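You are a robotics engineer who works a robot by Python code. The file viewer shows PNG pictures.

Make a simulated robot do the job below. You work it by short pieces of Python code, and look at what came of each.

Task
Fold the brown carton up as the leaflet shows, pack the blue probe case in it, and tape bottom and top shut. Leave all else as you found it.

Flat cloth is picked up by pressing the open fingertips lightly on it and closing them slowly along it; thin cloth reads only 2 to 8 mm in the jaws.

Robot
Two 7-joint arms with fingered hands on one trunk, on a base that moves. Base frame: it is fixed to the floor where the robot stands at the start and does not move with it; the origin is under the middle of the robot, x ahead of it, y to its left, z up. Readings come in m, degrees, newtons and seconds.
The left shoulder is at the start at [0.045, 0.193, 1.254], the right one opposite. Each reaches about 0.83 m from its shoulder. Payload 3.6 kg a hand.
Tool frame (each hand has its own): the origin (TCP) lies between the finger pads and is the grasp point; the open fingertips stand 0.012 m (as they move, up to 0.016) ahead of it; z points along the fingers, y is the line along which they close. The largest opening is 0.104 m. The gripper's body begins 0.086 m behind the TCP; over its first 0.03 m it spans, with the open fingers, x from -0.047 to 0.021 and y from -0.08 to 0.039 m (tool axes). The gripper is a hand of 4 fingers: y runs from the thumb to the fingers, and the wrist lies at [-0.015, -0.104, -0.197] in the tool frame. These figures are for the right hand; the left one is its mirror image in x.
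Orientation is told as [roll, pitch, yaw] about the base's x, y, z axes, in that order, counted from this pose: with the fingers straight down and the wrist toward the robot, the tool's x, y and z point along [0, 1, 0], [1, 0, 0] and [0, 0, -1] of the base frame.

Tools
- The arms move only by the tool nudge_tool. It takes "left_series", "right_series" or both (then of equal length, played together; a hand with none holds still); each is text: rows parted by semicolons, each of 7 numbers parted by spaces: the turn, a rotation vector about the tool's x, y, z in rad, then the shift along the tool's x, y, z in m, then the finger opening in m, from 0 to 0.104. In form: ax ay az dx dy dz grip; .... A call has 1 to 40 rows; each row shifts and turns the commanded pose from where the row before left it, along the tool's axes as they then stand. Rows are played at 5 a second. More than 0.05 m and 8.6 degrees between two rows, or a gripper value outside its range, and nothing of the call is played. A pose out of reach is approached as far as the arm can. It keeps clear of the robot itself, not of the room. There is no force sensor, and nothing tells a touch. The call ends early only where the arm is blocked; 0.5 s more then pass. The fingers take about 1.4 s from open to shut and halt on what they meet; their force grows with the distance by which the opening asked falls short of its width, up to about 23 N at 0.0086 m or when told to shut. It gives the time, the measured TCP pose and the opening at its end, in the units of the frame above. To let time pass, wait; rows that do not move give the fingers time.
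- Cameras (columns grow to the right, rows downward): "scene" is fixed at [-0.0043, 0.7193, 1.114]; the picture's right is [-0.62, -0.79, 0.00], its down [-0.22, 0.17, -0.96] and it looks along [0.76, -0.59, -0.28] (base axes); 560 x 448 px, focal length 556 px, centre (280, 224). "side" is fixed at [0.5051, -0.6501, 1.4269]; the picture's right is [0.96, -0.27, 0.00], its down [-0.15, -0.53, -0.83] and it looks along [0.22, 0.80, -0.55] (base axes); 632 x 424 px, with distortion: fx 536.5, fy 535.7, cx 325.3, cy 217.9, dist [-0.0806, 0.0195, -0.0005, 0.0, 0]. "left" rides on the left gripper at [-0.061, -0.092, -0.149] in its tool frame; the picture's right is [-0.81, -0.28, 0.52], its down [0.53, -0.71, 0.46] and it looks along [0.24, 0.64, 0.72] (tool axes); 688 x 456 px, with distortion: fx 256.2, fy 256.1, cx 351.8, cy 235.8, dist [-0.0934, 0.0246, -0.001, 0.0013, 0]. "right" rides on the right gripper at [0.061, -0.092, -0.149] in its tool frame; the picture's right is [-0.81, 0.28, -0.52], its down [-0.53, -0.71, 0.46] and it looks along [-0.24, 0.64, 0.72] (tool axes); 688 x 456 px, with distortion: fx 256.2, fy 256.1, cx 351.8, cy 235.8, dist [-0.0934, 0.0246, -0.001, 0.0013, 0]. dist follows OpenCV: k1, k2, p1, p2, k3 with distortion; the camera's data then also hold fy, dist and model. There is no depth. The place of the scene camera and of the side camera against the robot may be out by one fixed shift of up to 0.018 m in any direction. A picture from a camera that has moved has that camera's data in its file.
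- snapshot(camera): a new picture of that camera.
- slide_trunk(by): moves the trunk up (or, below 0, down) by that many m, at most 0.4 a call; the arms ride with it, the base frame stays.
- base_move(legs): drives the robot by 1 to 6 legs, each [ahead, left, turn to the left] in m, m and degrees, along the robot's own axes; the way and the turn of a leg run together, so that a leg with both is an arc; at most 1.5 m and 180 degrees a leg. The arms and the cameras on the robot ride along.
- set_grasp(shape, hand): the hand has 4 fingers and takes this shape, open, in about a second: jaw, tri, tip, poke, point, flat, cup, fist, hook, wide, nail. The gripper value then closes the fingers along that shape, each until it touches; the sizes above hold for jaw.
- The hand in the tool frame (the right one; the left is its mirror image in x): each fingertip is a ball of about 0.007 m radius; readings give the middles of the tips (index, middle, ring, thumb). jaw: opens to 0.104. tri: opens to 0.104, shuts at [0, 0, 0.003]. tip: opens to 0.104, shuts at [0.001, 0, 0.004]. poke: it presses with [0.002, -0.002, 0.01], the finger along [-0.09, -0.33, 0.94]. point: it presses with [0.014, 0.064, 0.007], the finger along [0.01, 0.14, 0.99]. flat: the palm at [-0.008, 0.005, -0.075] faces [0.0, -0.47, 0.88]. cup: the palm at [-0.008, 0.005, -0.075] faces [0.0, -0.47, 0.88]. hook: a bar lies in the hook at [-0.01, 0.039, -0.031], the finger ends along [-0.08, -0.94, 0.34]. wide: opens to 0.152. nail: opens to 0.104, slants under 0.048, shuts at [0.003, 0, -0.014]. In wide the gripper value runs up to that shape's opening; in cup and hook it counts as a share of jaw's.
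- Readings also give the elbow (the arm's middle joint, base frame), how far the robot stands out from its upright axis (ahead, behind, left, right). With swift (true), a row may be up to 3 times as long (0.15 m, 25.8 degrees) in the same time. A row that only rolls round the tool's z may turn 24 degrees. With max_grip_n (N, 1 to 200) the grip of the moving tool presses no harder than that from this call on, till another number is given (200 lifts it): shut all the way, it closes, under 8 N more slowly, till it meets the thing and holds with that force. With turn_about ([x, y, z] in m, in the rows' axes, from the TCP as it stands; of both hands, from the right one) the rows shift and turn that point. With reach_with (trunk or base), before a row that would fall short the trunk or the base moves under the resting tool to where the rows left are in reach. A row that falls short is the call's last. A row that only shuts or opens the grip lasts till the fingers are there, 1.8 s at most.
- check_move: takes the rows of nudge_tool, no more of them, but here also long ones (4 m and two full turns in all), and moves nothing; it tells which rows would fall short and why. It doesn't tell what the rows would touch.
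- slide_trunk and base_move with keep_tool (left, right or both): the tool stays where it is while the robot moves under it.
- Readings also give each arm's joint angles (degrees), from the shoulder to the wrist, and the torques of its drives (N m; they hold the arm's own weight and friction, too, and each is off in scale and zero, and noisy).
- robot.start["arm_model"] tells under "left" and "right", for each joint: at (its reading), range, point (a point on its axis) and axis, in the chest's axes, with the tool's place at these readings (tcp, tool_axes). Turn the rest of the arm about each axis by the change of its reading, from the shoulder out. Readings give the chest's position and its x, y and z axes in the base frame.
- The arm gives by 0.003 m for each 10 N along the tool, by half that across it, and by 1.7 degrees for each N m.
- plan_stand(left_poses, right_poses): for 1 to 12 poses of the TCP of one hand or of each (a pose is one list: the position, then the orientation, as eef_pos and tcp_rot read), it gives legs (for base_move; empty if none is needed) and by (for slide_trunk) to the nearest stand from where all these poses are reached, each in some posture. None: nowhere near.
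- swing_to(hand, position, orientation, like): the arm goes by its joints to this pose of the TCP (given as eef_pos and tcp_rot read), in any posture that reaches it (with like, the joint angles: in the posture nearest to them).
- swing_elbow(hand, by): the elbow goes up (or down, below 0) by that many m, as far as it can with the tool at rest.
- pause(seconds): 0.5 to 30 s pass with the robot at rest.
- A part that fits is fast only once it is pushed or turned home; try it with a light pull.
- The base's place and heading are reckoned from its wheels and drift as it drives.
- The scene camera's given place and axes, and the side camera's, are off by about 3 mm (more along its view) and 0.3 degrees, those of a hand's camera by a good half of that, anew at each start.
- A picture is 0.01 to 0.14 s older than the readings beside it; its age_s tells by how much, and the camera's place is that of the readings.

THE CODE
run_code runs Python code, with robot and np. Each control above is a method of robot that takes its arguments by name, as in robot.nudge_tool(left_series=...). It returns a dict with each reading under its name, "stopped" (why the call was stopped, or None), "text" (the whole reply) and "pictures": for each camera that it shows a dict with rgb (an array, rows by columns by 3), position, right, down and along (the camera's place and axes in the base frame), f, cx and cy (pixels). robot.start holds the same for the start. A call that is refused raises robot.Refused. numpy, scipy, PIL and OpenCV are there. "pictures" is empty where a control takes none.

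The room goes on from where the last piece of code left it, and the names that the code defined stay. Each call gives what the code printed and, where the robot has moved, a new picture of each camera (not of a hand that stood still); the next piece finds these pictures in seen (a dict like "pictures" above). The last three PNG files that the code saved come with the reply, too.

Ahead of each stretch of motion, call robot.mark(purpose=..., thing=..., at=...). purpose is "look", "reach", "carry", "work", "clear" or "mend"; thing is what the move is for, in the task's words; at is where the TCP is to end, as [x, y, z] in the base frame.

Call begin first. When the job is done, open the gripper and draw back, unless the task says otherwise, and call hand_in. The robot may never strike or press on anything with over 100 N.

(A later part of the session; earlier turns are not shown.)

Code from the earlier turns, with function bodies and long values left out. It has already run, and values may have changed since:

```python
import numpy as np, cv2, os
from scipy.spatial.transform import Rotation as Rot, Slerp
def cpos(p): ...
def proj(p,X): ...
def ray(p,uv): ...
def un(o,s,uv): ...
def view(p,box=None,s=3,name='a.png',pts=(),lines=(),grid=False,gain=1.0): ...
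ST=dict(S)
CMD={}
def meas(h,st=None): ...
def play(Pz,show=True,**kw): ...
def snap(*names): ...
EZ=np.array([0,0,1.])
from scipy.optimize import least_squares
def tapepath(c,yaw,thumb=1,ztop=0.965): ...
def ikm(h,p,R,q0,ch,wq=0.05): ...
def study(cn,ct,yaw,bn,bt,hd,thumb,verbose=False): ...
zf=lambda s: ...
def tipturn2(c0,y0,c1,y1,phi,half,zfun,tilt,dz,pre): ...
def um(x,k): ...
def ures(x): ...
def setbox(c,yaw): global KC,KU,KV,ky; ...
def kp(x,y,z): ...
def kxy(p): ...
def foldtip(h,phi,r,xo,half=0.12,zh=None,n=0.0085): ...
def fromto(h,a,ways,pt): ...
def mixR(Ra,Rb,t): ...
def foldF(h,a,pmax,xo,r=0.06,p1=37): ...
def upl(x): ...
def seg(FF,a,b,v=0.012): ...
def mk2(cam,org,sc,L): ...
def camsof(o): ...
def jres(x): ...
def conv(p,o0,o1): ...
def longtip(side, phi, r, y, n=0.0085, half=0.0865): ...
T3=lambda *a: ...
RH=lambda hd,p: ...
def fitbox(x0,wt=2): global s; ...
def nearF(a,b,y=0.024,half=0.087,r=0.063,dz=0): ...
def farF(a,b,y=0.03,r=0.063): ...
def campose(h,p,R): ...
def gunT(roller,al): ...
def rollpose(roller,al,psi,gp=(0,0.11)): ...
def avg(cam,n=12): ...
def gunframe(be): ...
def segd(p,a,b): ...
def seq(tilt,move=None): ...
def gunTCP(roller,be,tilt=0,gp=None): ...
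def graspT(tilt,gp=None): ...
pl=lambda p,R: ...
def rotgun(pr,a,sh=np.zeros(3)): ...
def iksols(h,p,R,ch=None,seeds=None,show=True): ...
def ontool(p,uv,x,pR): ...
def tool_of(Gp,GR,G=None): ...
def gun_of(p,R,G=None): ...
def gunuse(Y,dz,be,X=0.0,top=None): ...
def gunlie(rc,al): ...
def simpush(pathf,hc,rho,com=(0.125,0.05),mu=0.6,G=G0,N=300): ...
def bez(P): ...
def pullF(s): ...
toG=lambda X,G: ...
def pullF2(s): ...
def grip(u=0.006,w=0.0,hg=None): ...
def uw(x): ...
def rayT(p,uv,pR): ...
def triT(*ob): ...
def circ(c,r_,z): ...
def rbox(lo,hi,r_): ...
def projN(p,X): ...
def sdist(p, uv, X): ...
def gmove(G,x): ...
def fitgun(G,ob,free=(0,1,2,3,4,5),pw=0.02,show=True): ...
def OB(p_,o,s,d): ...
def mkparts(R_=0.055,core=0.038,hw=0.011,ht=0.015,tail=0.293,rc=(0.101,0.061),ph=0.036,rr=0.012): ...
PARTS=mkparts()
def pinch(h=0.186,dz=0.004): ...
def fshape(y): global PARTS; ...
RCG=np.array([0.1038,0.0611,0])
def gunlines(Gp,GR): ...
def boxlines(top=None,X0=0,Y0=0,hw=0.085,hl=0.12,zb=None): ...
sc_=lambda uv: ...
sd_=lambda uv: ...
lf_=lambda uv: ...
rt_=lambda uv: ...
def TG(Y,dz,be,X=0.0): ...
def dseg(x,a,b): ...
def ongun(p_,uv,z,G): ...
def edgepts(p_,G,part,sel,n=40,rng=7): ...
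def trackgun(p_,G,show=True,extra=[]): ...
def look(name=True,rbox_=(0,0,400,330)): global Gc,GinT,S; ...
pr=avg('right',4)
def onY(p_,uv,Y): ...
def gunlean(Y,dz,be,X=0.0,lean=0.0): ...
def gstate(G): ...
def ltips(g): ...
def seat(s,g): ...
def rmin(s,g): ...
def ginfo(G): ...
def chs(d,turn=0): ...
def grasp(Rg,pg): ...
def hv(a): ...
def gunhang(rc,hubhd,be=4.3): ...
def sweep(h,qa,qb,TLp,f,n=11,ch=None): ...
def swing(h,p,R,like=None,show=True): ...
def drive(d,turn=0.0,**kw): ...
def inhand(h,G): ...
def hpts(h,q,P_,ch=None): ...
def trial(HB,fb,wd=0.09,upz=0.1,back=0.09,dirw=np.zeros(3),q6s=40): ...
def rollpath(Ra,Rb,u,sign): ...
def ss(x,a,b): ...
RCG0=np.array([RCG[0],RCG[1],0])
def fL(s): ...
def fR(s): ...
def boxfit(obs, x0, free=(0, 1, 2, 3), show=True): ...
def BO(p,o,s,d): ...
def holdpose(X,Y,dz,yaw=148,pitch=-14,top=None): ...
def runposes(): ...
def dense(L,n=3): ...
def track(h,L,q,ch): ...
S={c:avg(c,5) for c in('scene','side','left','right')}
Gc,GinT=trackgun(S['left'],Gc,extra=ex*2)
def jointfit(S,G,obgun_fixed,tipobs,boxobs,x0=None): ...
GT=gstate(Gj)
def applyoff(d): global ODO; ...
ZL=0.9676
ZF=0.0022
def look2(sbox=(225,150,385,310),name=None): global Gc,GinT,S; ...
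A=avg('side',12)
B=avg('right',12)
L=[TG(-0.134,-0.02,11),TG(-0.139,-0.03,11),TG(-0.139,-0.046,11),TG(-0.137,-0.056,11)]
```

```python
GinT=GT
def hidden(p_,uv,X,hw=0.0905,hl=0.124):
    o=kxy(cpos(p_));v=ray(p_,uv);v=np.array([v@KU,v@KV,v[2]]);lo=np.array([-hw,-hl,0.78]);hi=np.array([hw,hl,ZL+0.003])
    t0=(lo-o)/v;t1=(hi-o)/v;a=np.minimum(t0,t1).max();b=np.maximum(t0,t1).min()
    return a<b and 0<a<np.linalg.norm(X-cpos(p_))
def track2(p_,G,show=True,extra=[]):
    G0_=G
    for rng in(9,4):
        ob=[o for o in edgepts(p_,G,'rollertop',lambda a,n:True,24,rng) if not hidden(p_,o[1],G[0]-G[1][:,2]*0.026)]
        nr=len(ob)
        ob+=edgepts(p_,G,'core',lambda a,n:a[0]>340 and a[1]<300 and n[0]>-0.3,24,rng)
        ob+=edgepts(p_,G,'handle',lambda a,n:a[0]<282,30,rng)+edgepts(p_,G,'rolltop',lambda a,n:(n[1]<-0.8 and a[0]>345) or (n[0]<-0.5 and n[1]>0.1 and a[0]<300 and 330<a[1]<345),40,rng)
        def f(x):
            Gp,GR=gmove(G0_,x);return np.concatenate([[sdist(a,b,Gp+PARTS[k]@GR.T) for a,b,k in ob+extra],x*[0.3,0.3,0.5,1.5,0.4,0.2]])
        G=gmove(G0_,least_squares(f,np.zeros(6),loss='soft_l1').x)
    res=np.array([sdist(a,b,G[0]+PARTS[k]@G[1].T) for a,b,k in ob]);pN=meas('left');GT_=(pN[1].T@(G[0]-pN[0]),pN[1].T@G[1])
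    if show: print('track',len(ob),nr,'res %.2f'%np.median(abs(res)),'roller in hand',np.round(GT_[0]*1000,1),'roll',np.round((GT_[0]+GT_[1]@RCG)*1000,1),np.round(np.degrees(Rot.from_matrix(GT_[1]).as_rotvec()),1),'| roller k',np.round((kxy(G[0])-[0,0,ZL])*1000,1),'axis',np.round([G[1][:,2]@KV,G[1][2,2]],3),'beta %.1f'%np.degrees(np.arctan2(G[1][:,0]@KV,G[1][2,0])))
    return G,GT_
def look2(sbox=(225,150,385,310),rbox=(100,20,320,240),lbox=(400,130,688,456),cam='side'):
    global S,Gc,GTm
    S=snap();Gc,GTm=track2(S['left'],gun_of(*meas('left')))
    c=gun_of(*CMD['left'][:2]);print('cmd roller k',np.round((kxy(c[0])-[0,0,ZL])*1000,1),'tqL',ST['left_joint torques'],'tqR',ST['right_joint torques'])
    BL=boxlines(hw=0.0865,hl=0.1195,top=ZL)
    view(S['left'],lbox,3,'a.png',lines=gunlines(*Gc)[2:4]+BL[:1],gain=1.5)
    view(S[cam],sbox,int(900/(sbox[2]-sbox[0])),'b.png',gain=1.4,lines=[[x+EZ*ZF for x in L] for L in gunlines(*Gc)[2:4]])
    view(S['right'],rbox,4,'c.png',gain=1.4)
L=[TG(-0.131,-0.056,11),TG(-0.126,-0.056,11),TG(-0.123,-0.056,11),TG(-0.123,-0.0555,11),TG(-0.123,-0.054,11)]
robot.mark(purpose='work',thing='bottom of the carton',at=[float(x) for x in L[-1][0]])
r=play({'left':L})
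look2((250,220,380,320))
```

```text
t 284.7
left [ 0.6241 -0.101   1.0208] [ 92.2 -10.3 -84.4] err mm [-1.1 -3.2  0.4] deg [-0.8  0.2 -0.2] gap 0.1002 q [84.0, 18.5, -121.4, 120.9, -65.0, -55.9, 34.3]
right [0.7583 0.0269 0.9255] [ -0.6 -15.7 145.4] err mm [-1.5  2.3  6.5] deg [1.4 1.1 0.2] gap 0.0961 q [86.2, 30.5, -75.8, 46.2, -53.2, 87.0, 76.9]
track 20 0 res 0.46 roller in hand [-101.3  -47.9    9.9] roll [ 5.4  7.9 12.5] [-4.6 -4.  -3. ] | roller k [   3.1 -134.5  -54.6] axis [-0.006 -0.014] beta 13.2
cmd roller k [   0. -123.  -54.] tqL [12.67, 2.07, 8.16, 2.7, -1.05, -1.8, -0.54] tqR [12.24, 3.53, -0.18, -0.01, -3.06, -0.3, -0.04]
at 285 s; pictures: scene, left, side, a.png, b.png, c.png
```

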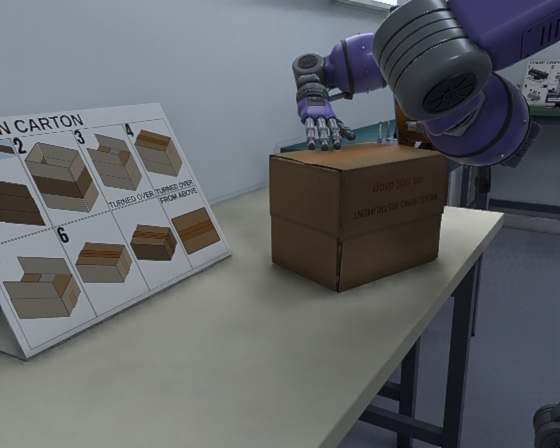

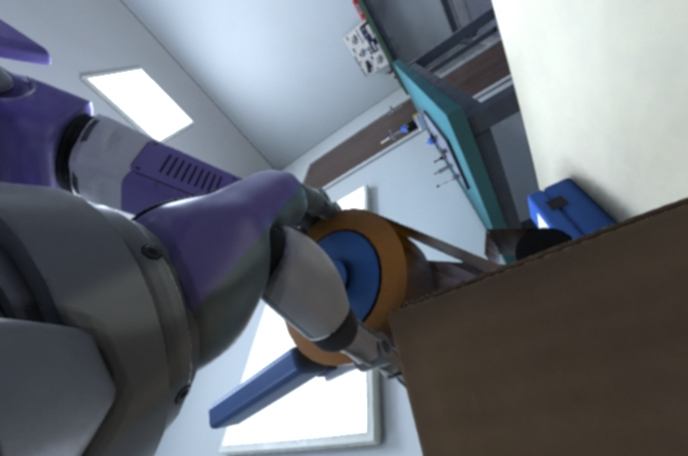

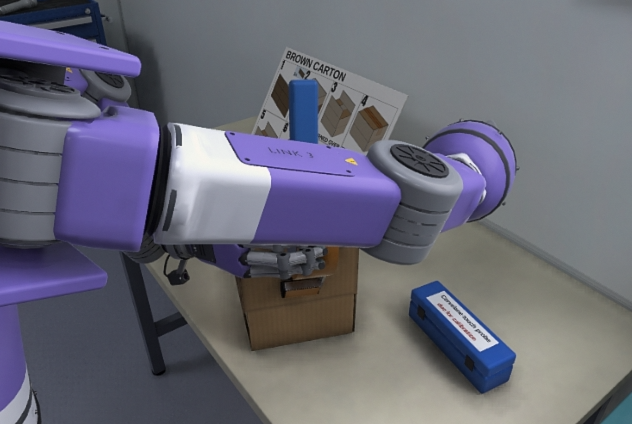

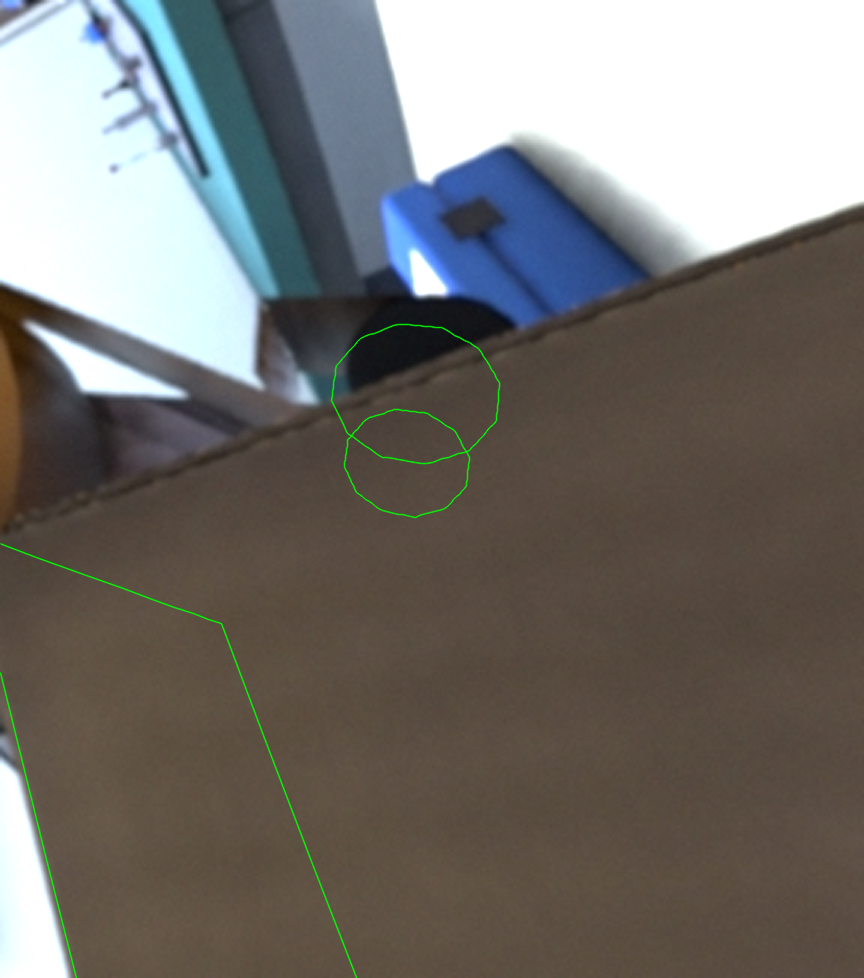

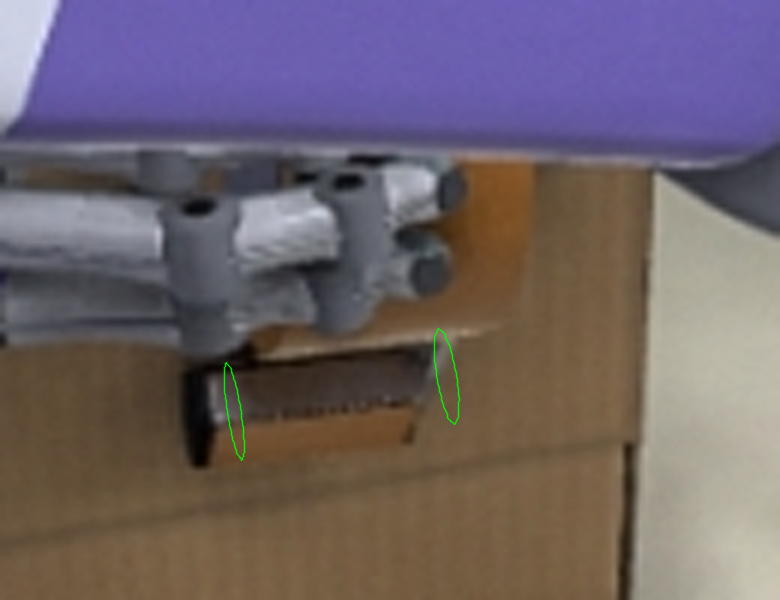

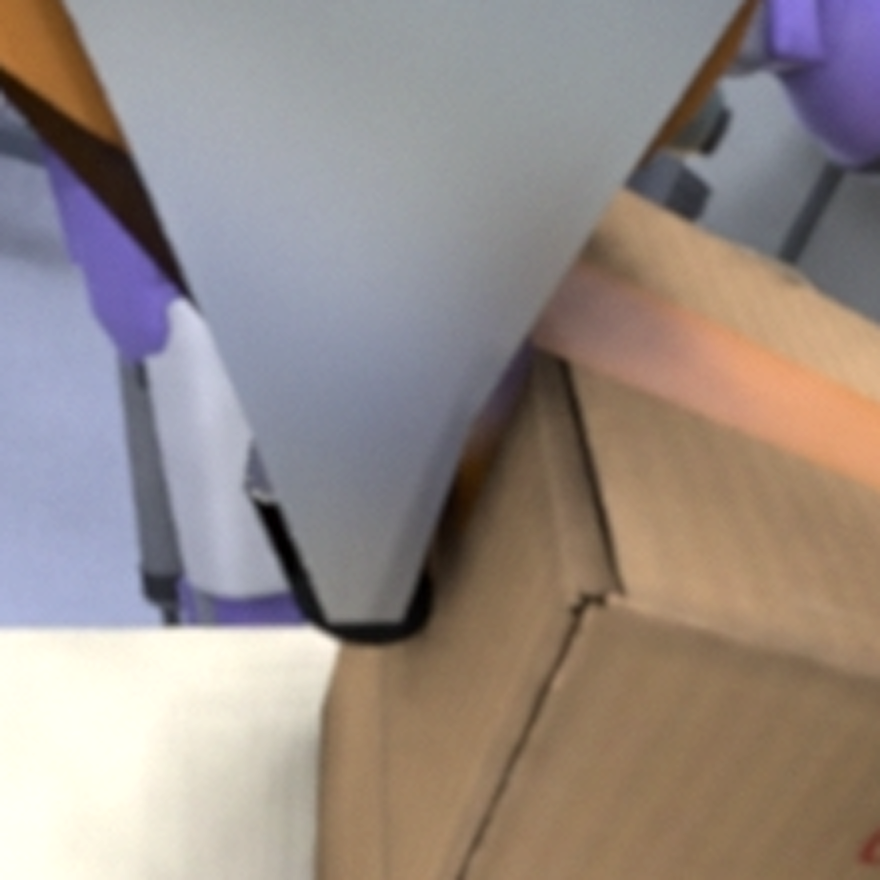

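```python
PLATE=np.array([[-0.0044,0.004],[0.0033,-0.0058],[0.013,-0.003],[0.045,0.006],[0.0882,0.0101],[0.1797,0.0201],[0.1786,0.0751],[0.0738,0.0745],[0.0429,0.0484]])
def platelines(G): return [[G[0]+G[1]@[a,b,0.0295] for a,b in np.vstack([PLATE,PLATE[:1]])]]
def onplaneX(p_,uv,X,ky_=None):
    v=ray(p_,uv);o=cpos(p_);t=((kp(X,0,0)-o)@KU)/(v@KU);return kxy(o+t*v)-[0,0,ZL]
for nm,p_,o,s,pts,X in[('first',pr,(60,0),3,[(398,542),(475,546),(345,345),(262,0),(560,380),(840,20)],0.015),('now',S['right'],(100,20),4,[(328,620),(407,622),(250,440),(65,0),(478,405),(745,0)],0.03)]:
    P_=np.array([onplaneX(p_,un(o,s,uv),X)[1:] for uv in pts]);print(nm,np.round(P_,4).tolist())
    an=lambda a,b:np.degrees(np.arctan2(*(P_[b]-P_[a]))).round(1)
    print('  edges',an(0,2),an(2,3),an(1,4),an(4,5))
view(pr,None,2,'a.png',gain=1.4)
view(S['right'],None,2,'b.png',gain=1.4)
```

```text
first [[-0.1473, -0.0157], [-0.1362, -0.0129], [-0.1608, 0.014], [-0.1742, 0.0459], [-0.1345, 0.0203], [-0.1234, 0.0776]]
  edges -24.4 -22.8 3.0 11.0
now [[-0.1397, -0.057], [-0.1275, -0.0535], [-0.1566, -0.0264], [-0.1813, 0.0205], [-0.1286, -0.0083], [-0.1165, 0.0605]]
  edges -28.9 -27.8 -1.3 9.9
at 285 s; pictures: a.png, b.png
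```

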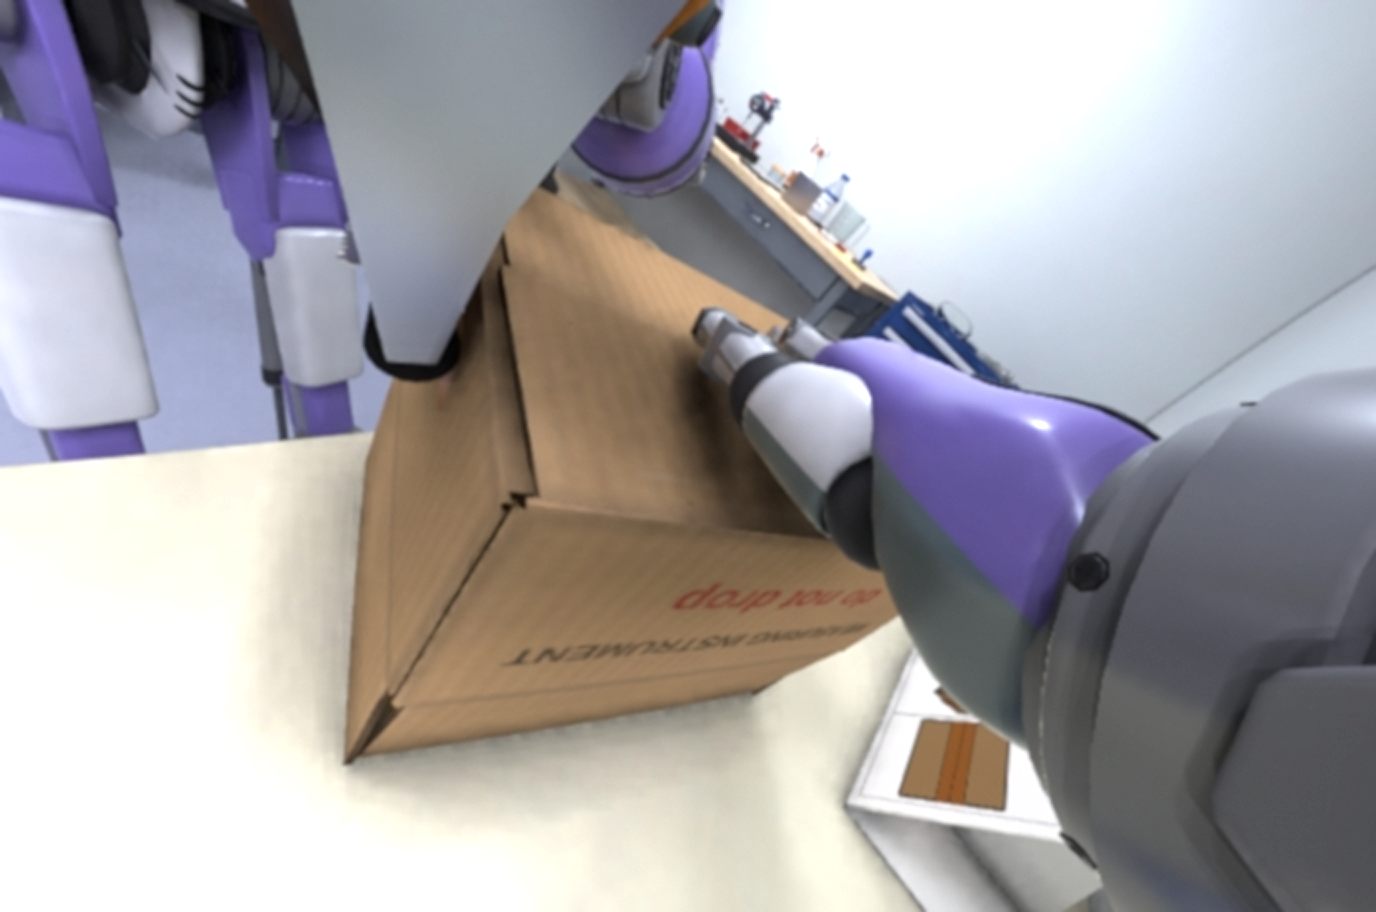

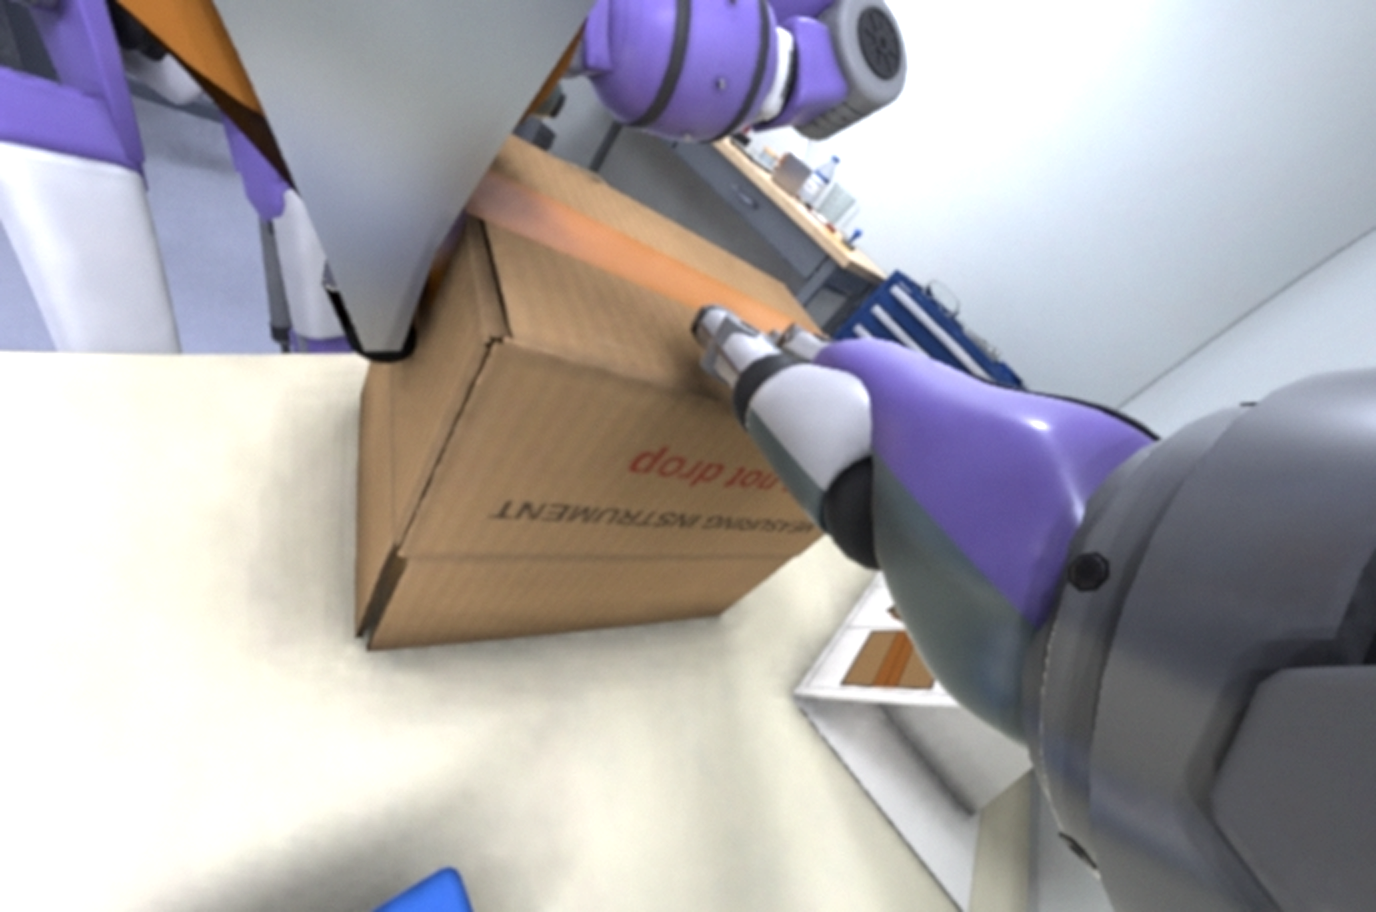

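```python
L=[TG(-0.1245,dz,11) for dz in(-0.052,-0.049,-0.046,-0.042,-0.038,-0.034)]
robot.mark(purpose='work',thing='bottom of the carton',at=[float(x) for x in L[-1][0]])
r=play({'left':L})
look2((250,220,380,320))
```

```text
t 286.4
left [ 0.624  -0.1018  1.0395] [ 92.1 -10.3 -84.1] err mm [-1.3 -2.5 -0.9] deg [-0.8  0.3  0.1] gap 0.1001 q [86.3, 18.6, -120.2, 124.3, -60.8, -56.6, 31.5]
right [0.7583 0.0269 0.9255] [ -0.6 -15.7 145.3] err mm [-1.5  2.3  6.5] deg [1.4 1.1 0.1] gap 0.0961 q [86.3, 30.8, -75.8, 46.8, -53.2, 86.8, 77.2]
track 21 1 res 0.50 roller in hand [-99.9 -43.3  15.2] roll [ 8.  10.1 14.7] [-4.5 -2.2 -4.1] | roller k [   8.3 -139.   -33.6] axis [0.006 0.016] beta 14.3
cmd roller k [   0.  -124.5  -34. ] tqL [12.44, 1.27, 8.36, 3.0, -1.48, -1.45, -0.6] tqR [12.12, 3.47, 0.08, 0.1, -2.93, -0.12, -0.09]
at 286 s; pictures: scene, left, side, a.png, b.png, c.png
```

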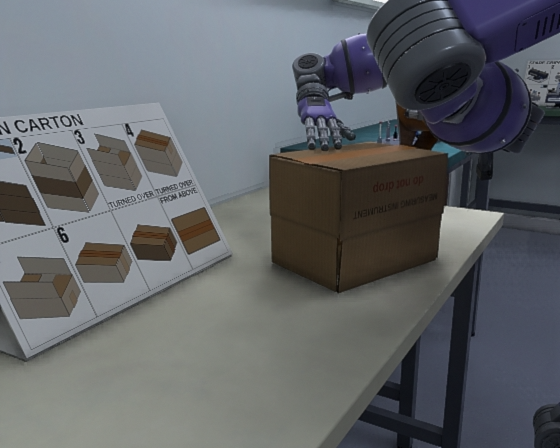

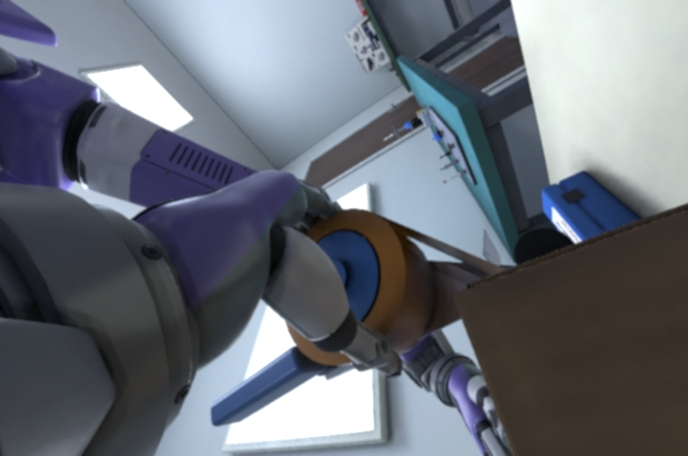

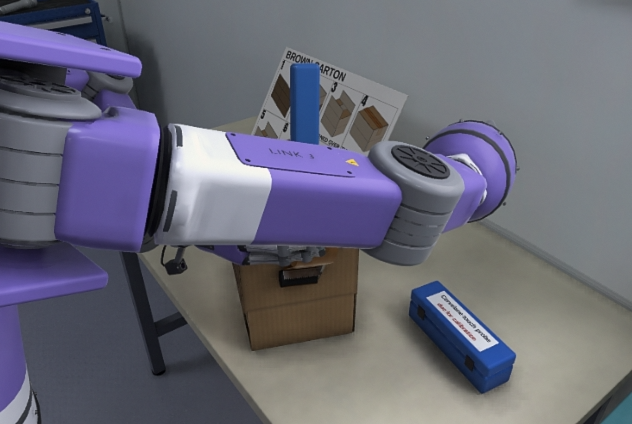

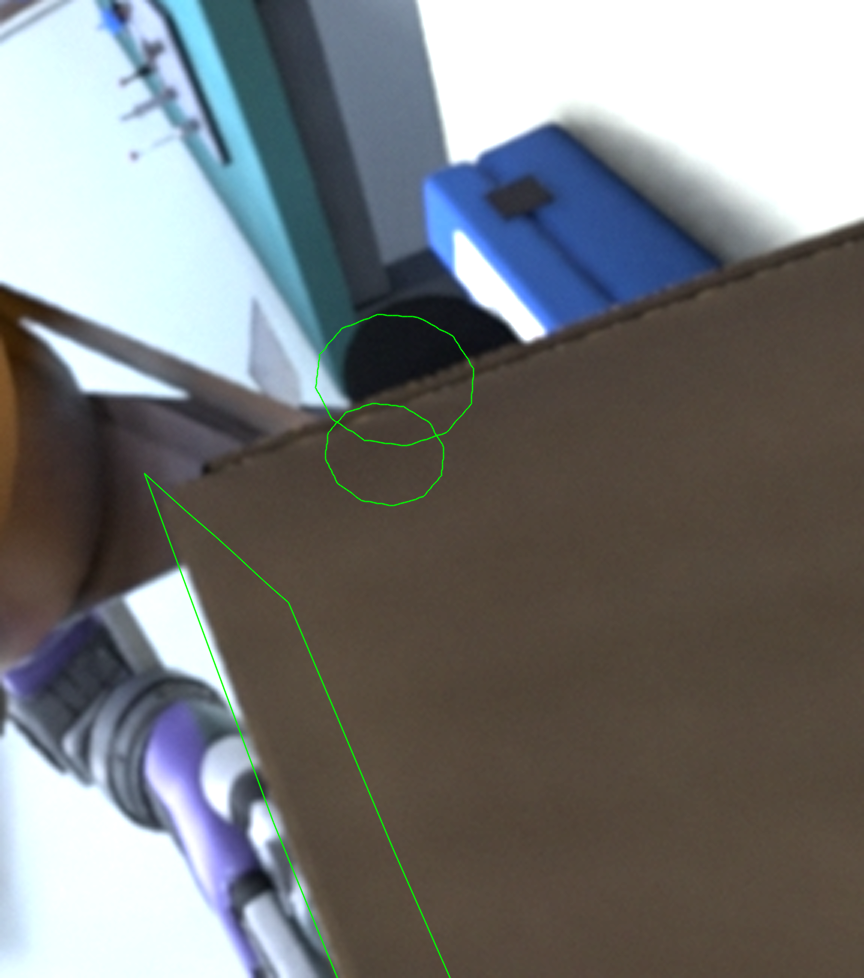

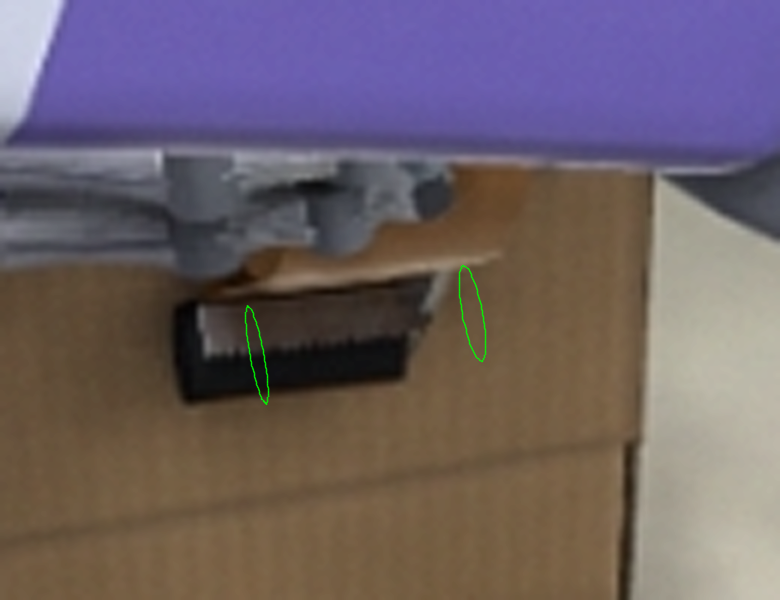

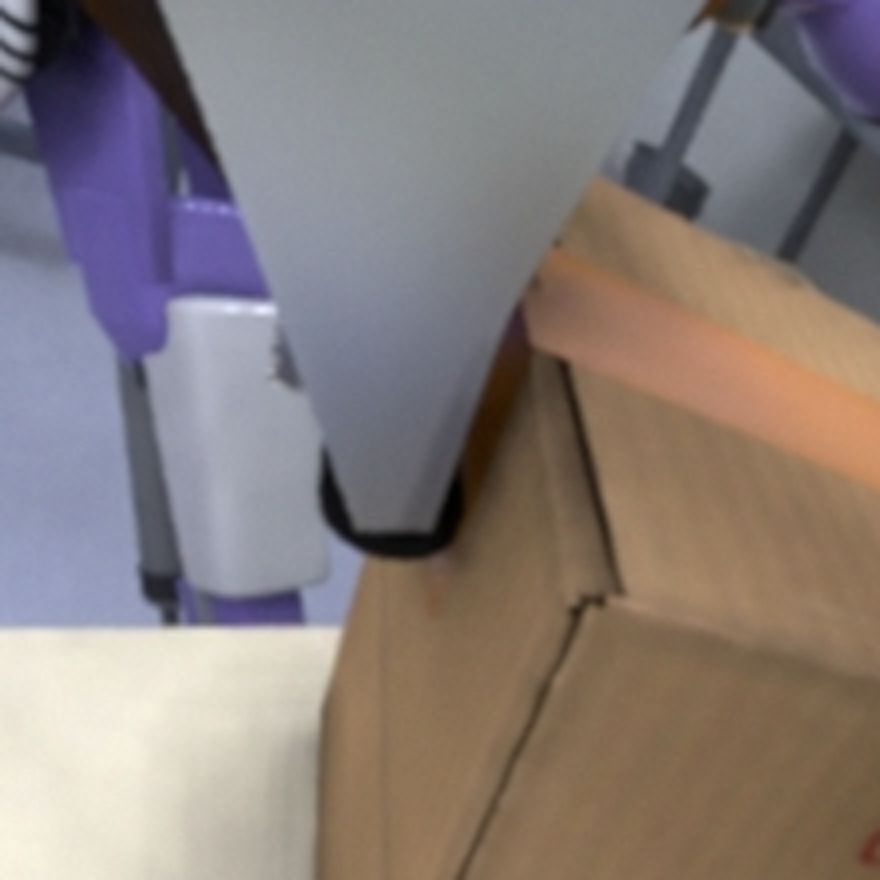

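```python
L=[TG(y,dz,b,X=0.003) for y,dz,b in[(-0.1245,-0.028,11),(-0.125,-0.020,11),(-0.126,-0.012,11),(-0.128,-0.005,11),(-0.129,0.001,11.5),(-0.1275,0.0055,12),(-0.1235,0.008,13),(-0.117,0.0085,14.5),(-0.108,0.0085,16),(-0.098,0.0085,18),(-0.09,0.0085,19.5)]]
robot.mark(purpose='work',thing='bottom of the carton',at=[float(x) for x in L[-1][0]])
r=play({'left':L})
look2((240,190,380,320),rbox=(120,0,360,220))
```

```text
t 289.1
left [ 0.6265 -0.0484  1.0881] [ 91.9 -18.1 -83.9] err mm [-0.8  0.2  0.7] deg [-0.1 -0.2  0.2] gap 0.1009 q [90.9, 29.2, -116.4, 129.8, -64.4, -52.3, 43.4]
right [0.7583 0.0271 0.9259] [ -0.6 -15.7 145.3] err mm [-1.5  2.5  6.9] deg [1.4 1.1 0.1] gap 0.0961 q [86.2, 30.8, -75.8, 46.6, -53.2, 86.9, 77.1]
track 46 18 res 0.34 roller in hand [-96.3 -56.3   5.6] roll [7.4 4.9 8.3] [-4.5 -4.1 -0.1] | roller k [  1.8 -87.7  11.7] axis [ 0.001 -0.012] beta 18.1
cmd roller k [  3.  -90.    8.5] tqL [10.24, -0.96, 6.04, 3.34, -0.52, -0.43, 0.24] tqR [11.22, 1.89, -0.42, 0.06, -2.97, -0.07, -0.19]
at 289 s; pictures: scene, left, side, a.png, b.png, c.png
```

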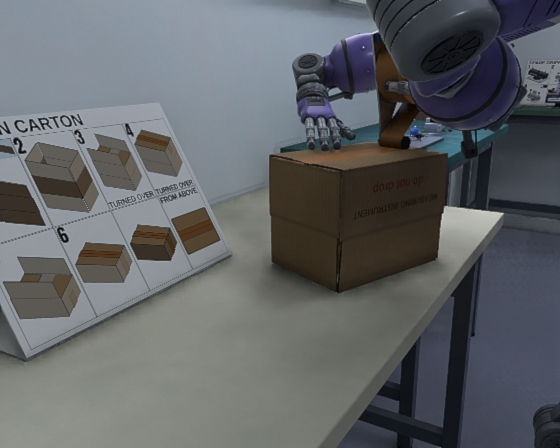

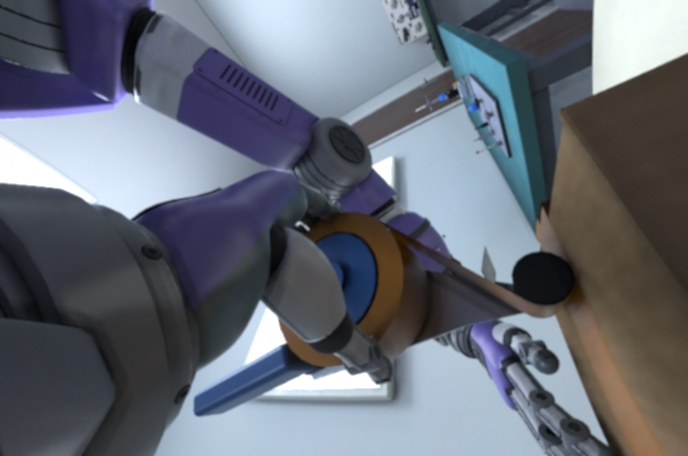

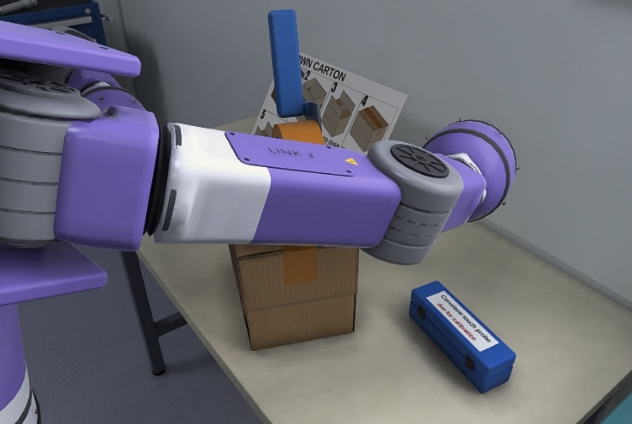

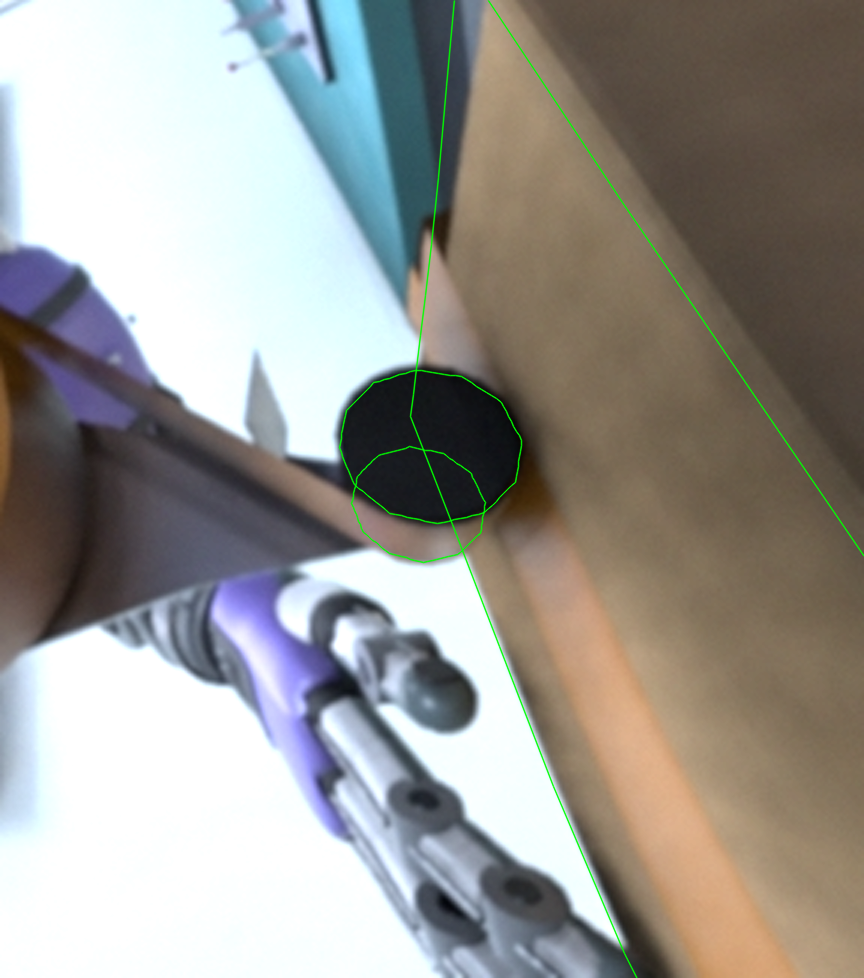

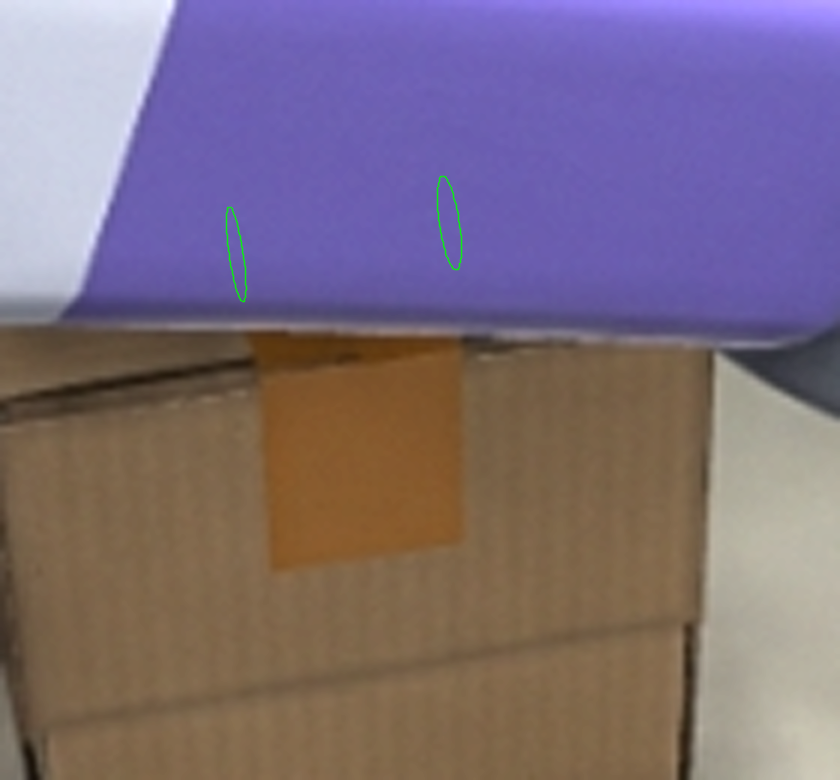

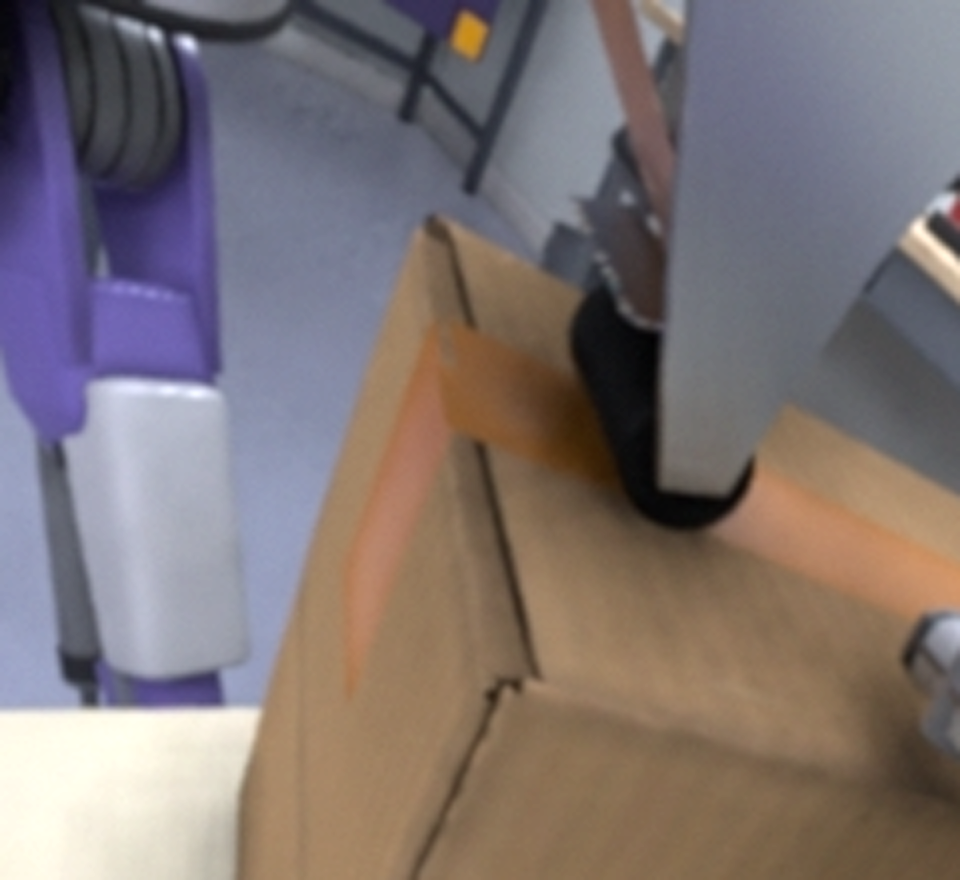

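```python
Ys=np.concatenate([[-0.083],np.arange(-0.072,0.095,0.0135),[0.097,0.101]])
L=[TG(y,0.0072,np.interp(y,[-0.09,0.09],[19.5,54]),X=0.002) for y in Ys]
robot.mark(purpose='work',thing='bottom of the carton',at=[float(x) for x in L[-1][0]])
r=play({'left':L})
look2((250,100,400,250),rbox=(200,40,460,260),cam='scene')
```

```text
t 292.8
left [0.62   0.2077 1.0815] [ 87.5 -53.3 -81.2] err mm [-1.5 -1.6  2.4] deg [-0.9 -0.3  0.4] gap 0.1002 q [93.1, 54.9, -117.4, 106.2, -104.5, -62.9, 129.3]
right [0.7583 0.0269 0.9259] [ -0.5 -15.7 145.3] err mm [-1.5  2.3  6.9] deg [1.4 1.1 0.1] gap 0.0961 q [86.4, 31.0, -75.7, 46.9, -53.1, 86.8, 77.3]
track 26 5 res 0.75 roller in hand [-98.3 -55.8   4. ] roll [6.4 3.5 9.7] [-4.5 -5.7 -1.1] | roller k [-0.8 99.  10.4] axis [-0.027 -0.022] beta 54.6
cmd roller k [  2.  101.    7.2] tqL [10.05, 2.78, 5.4, 0.84, -0.13, -0.04, -0.31] tqR [11.88, 2.81, -0.32, 0.32, -2.89, -0.06, -0.11]
at 293 s; pictures: scene, left, side, a.png, b.png, c.png
```

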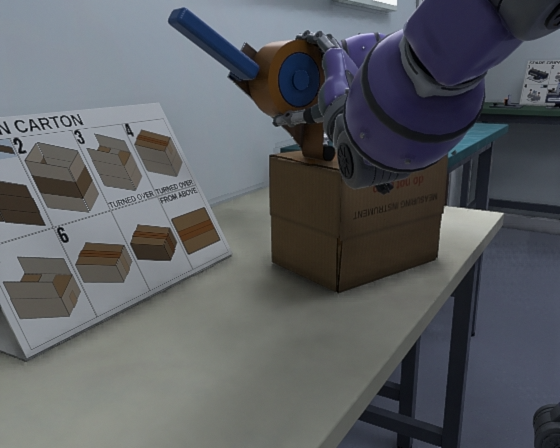

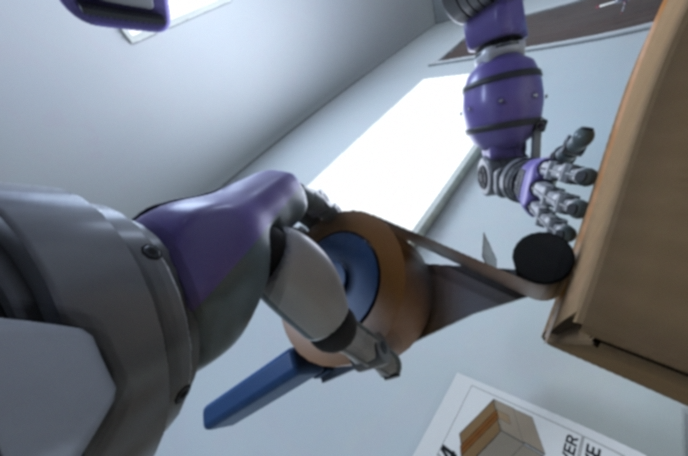

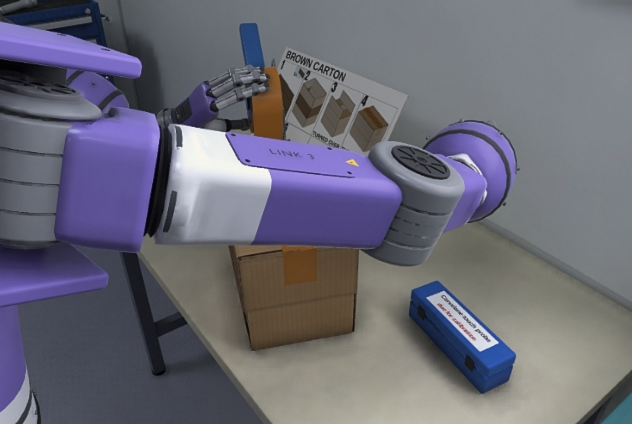

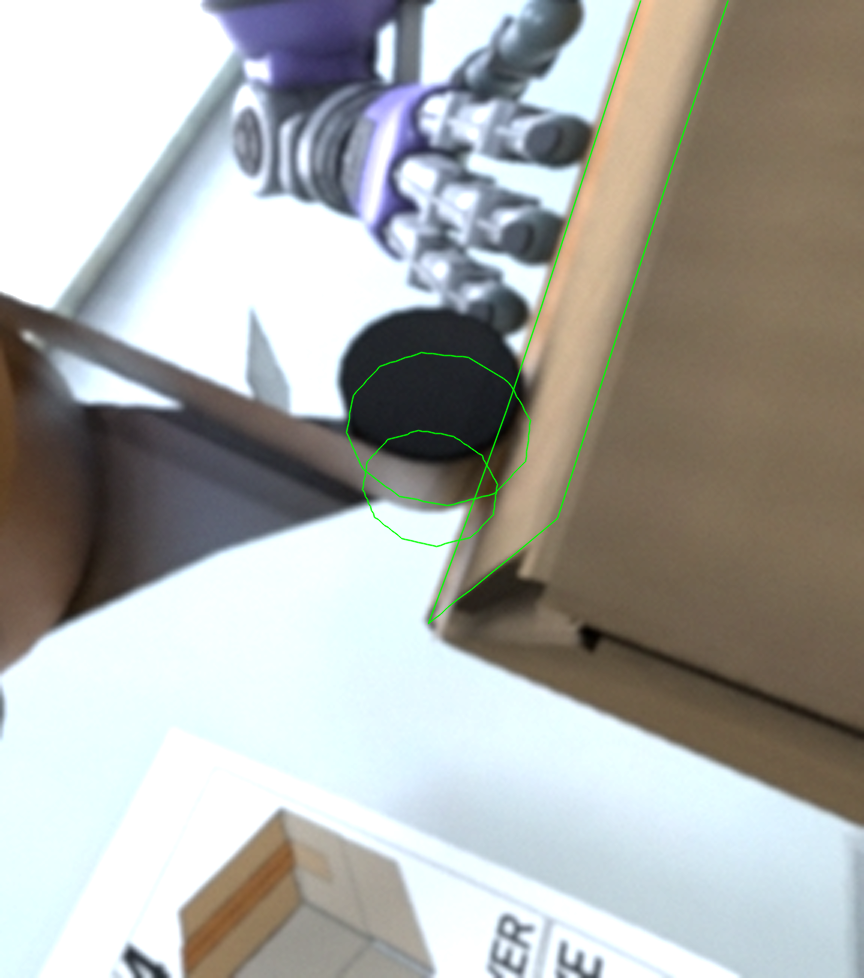

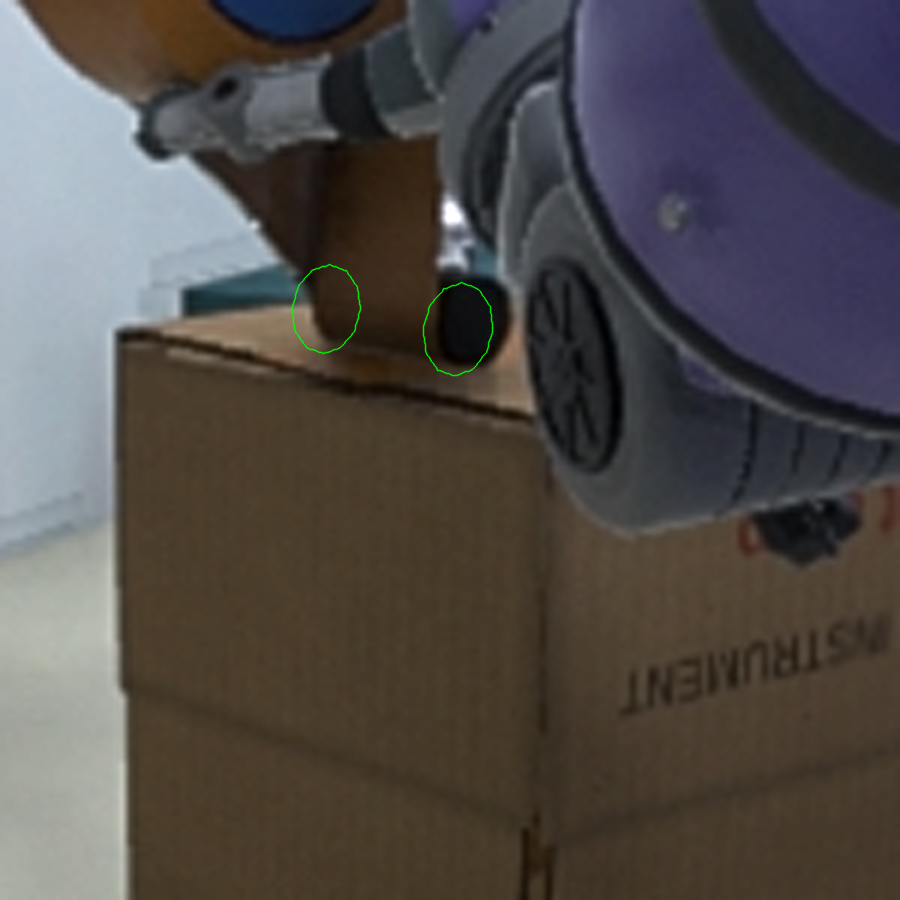

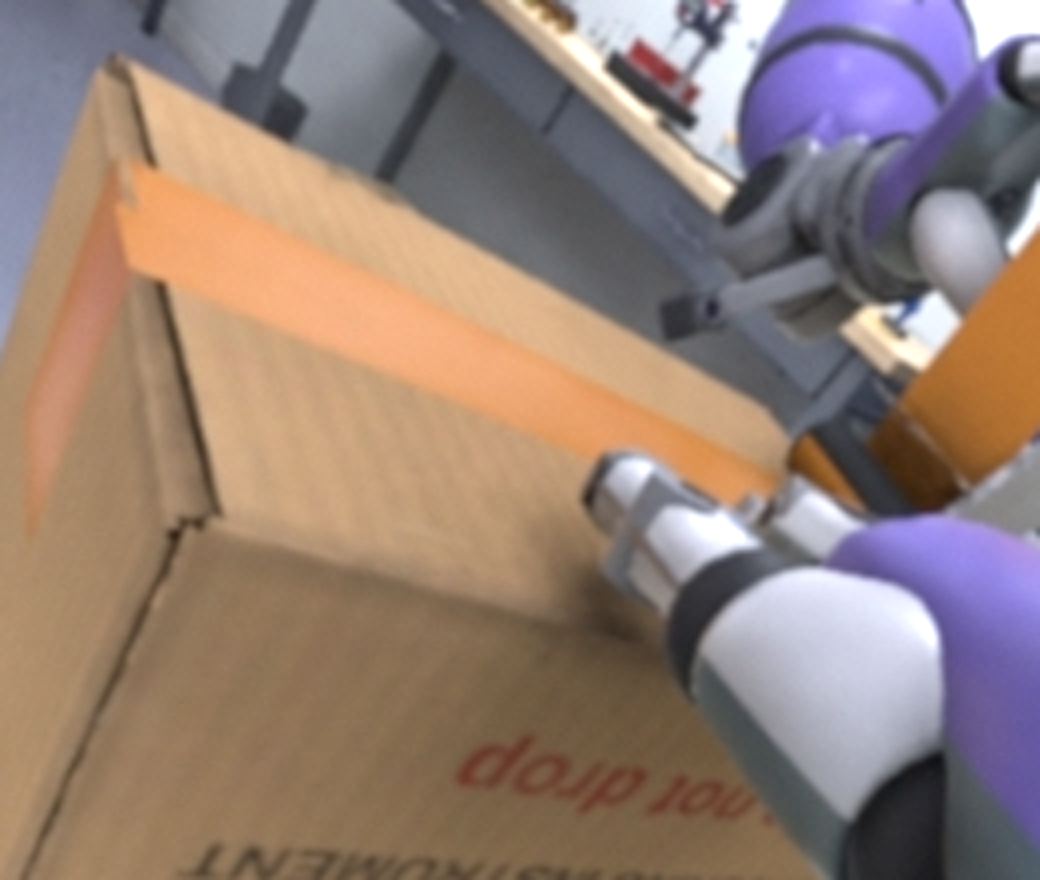

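```python
def rollerblob(p_):
    im=p_['rgb'].astype(float);g=cv2.GaussianBlur(im.mean(2),(0,0),1.2);box=g[200:330,490:610]
    k=np.zeros((45,45));cv2.circle(k,(22,22),20,1,-1);sc=cv2.filter2D(box,-1,k/k.sum());j=np.unravel_index(np.argmin(sc[15:-15,15:-15]),sc[15:-15,15:-15].shape)
    return np.array([j[1]+15+490.5,j[0]+15+200.5])
def track3(p_,G,show=True):
    uv=rollerblob(p_);G0_=G
    def f(x):
        Gp,GR=gmove(G0_,x);return np.concatenate([proj(p_,Gp-GR[:,2]*0.026)-uv,(Gp+GR@RCG0-G0_[0]-G0_[1]@RCG0)*1000*0.7,x[3:]*[2,1.5,0.5]])
    G=gmove(G0_,least_squares(f,np.zeros(6)).x)
    return track2(p_,G,show)
def look2(sbox=(225,150,385,310),rbox=(100,20,320,240),lbox=(400,130,688,456),cam='side'):
    global S,Gc,GTm
    S=snap();Gc,GTm=track3(S['left'],gun_of(*meas('left')))
    c=gun_of(*CMD['left'][:2]);print('cmd roller k',np.round((kxy(c[0])-[0,0,ZL])*1000,1),'tqL',ST['left_joint torques'],'tqR',ST['right_joint torques'])
    BL=boxlines(hw=0.0865,hl=0.1195,top=ZL)
    view(S['left'],lbox,3,'a.png',lines=gunlines(*Gc)[2:4]+BL[:1],gain=1.5)
    view(S[cam],sbox,int(900/(sbox[2]-sbox[0])),'b.png',gain=1.6,lines=[[x+EZ*ZF for x in L] for L in gunlines(*Gc)[2:4]])
    if rbox: view(S['right'],rbox,4,'c.png',gain=1.4)
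look2((250,100,400,250),rbox=None,cam='scene')
for uv,X in[((545,580),-0.0865),((590,628),-0.0865),((860,735),-0.0865),((440,637),0.0865),((860,825),0.0865)]:
    print(uv,np.round(onplaneX(S['left'],un((400,130),3,uv),X)*1000,1))
```

```text
track 44 21 res 0.27 roller in hand [-101.2  -51.     1.3] roll [5.9 3.6 8.9] [-4.  -6.3 -3.7] | roller k [-2.9 93.6 12.6] axis [-0.031 -0.032] beta 57.2
cmd roller k [  2.  101.    7.2] tqL [10.05, 2.78, 5.4, 0.84, -0.13, -0.04, -0.31] tqR [11.88, 2.81, -0.32, 0.32, -2.89, -0.06, -0.11]
(545, 580) [-86.5 124.2  -0.5]
(590, 628) [-86.5 126.3  -3.6]
(860, 735) [-86.5 126.3 -15.5]
(440, 637) [ 86.5 121.6  -3.4]
(860, 825) [ 86.5 122.3 -71.2]
at 293 s; pictures: a.png, b.png
```

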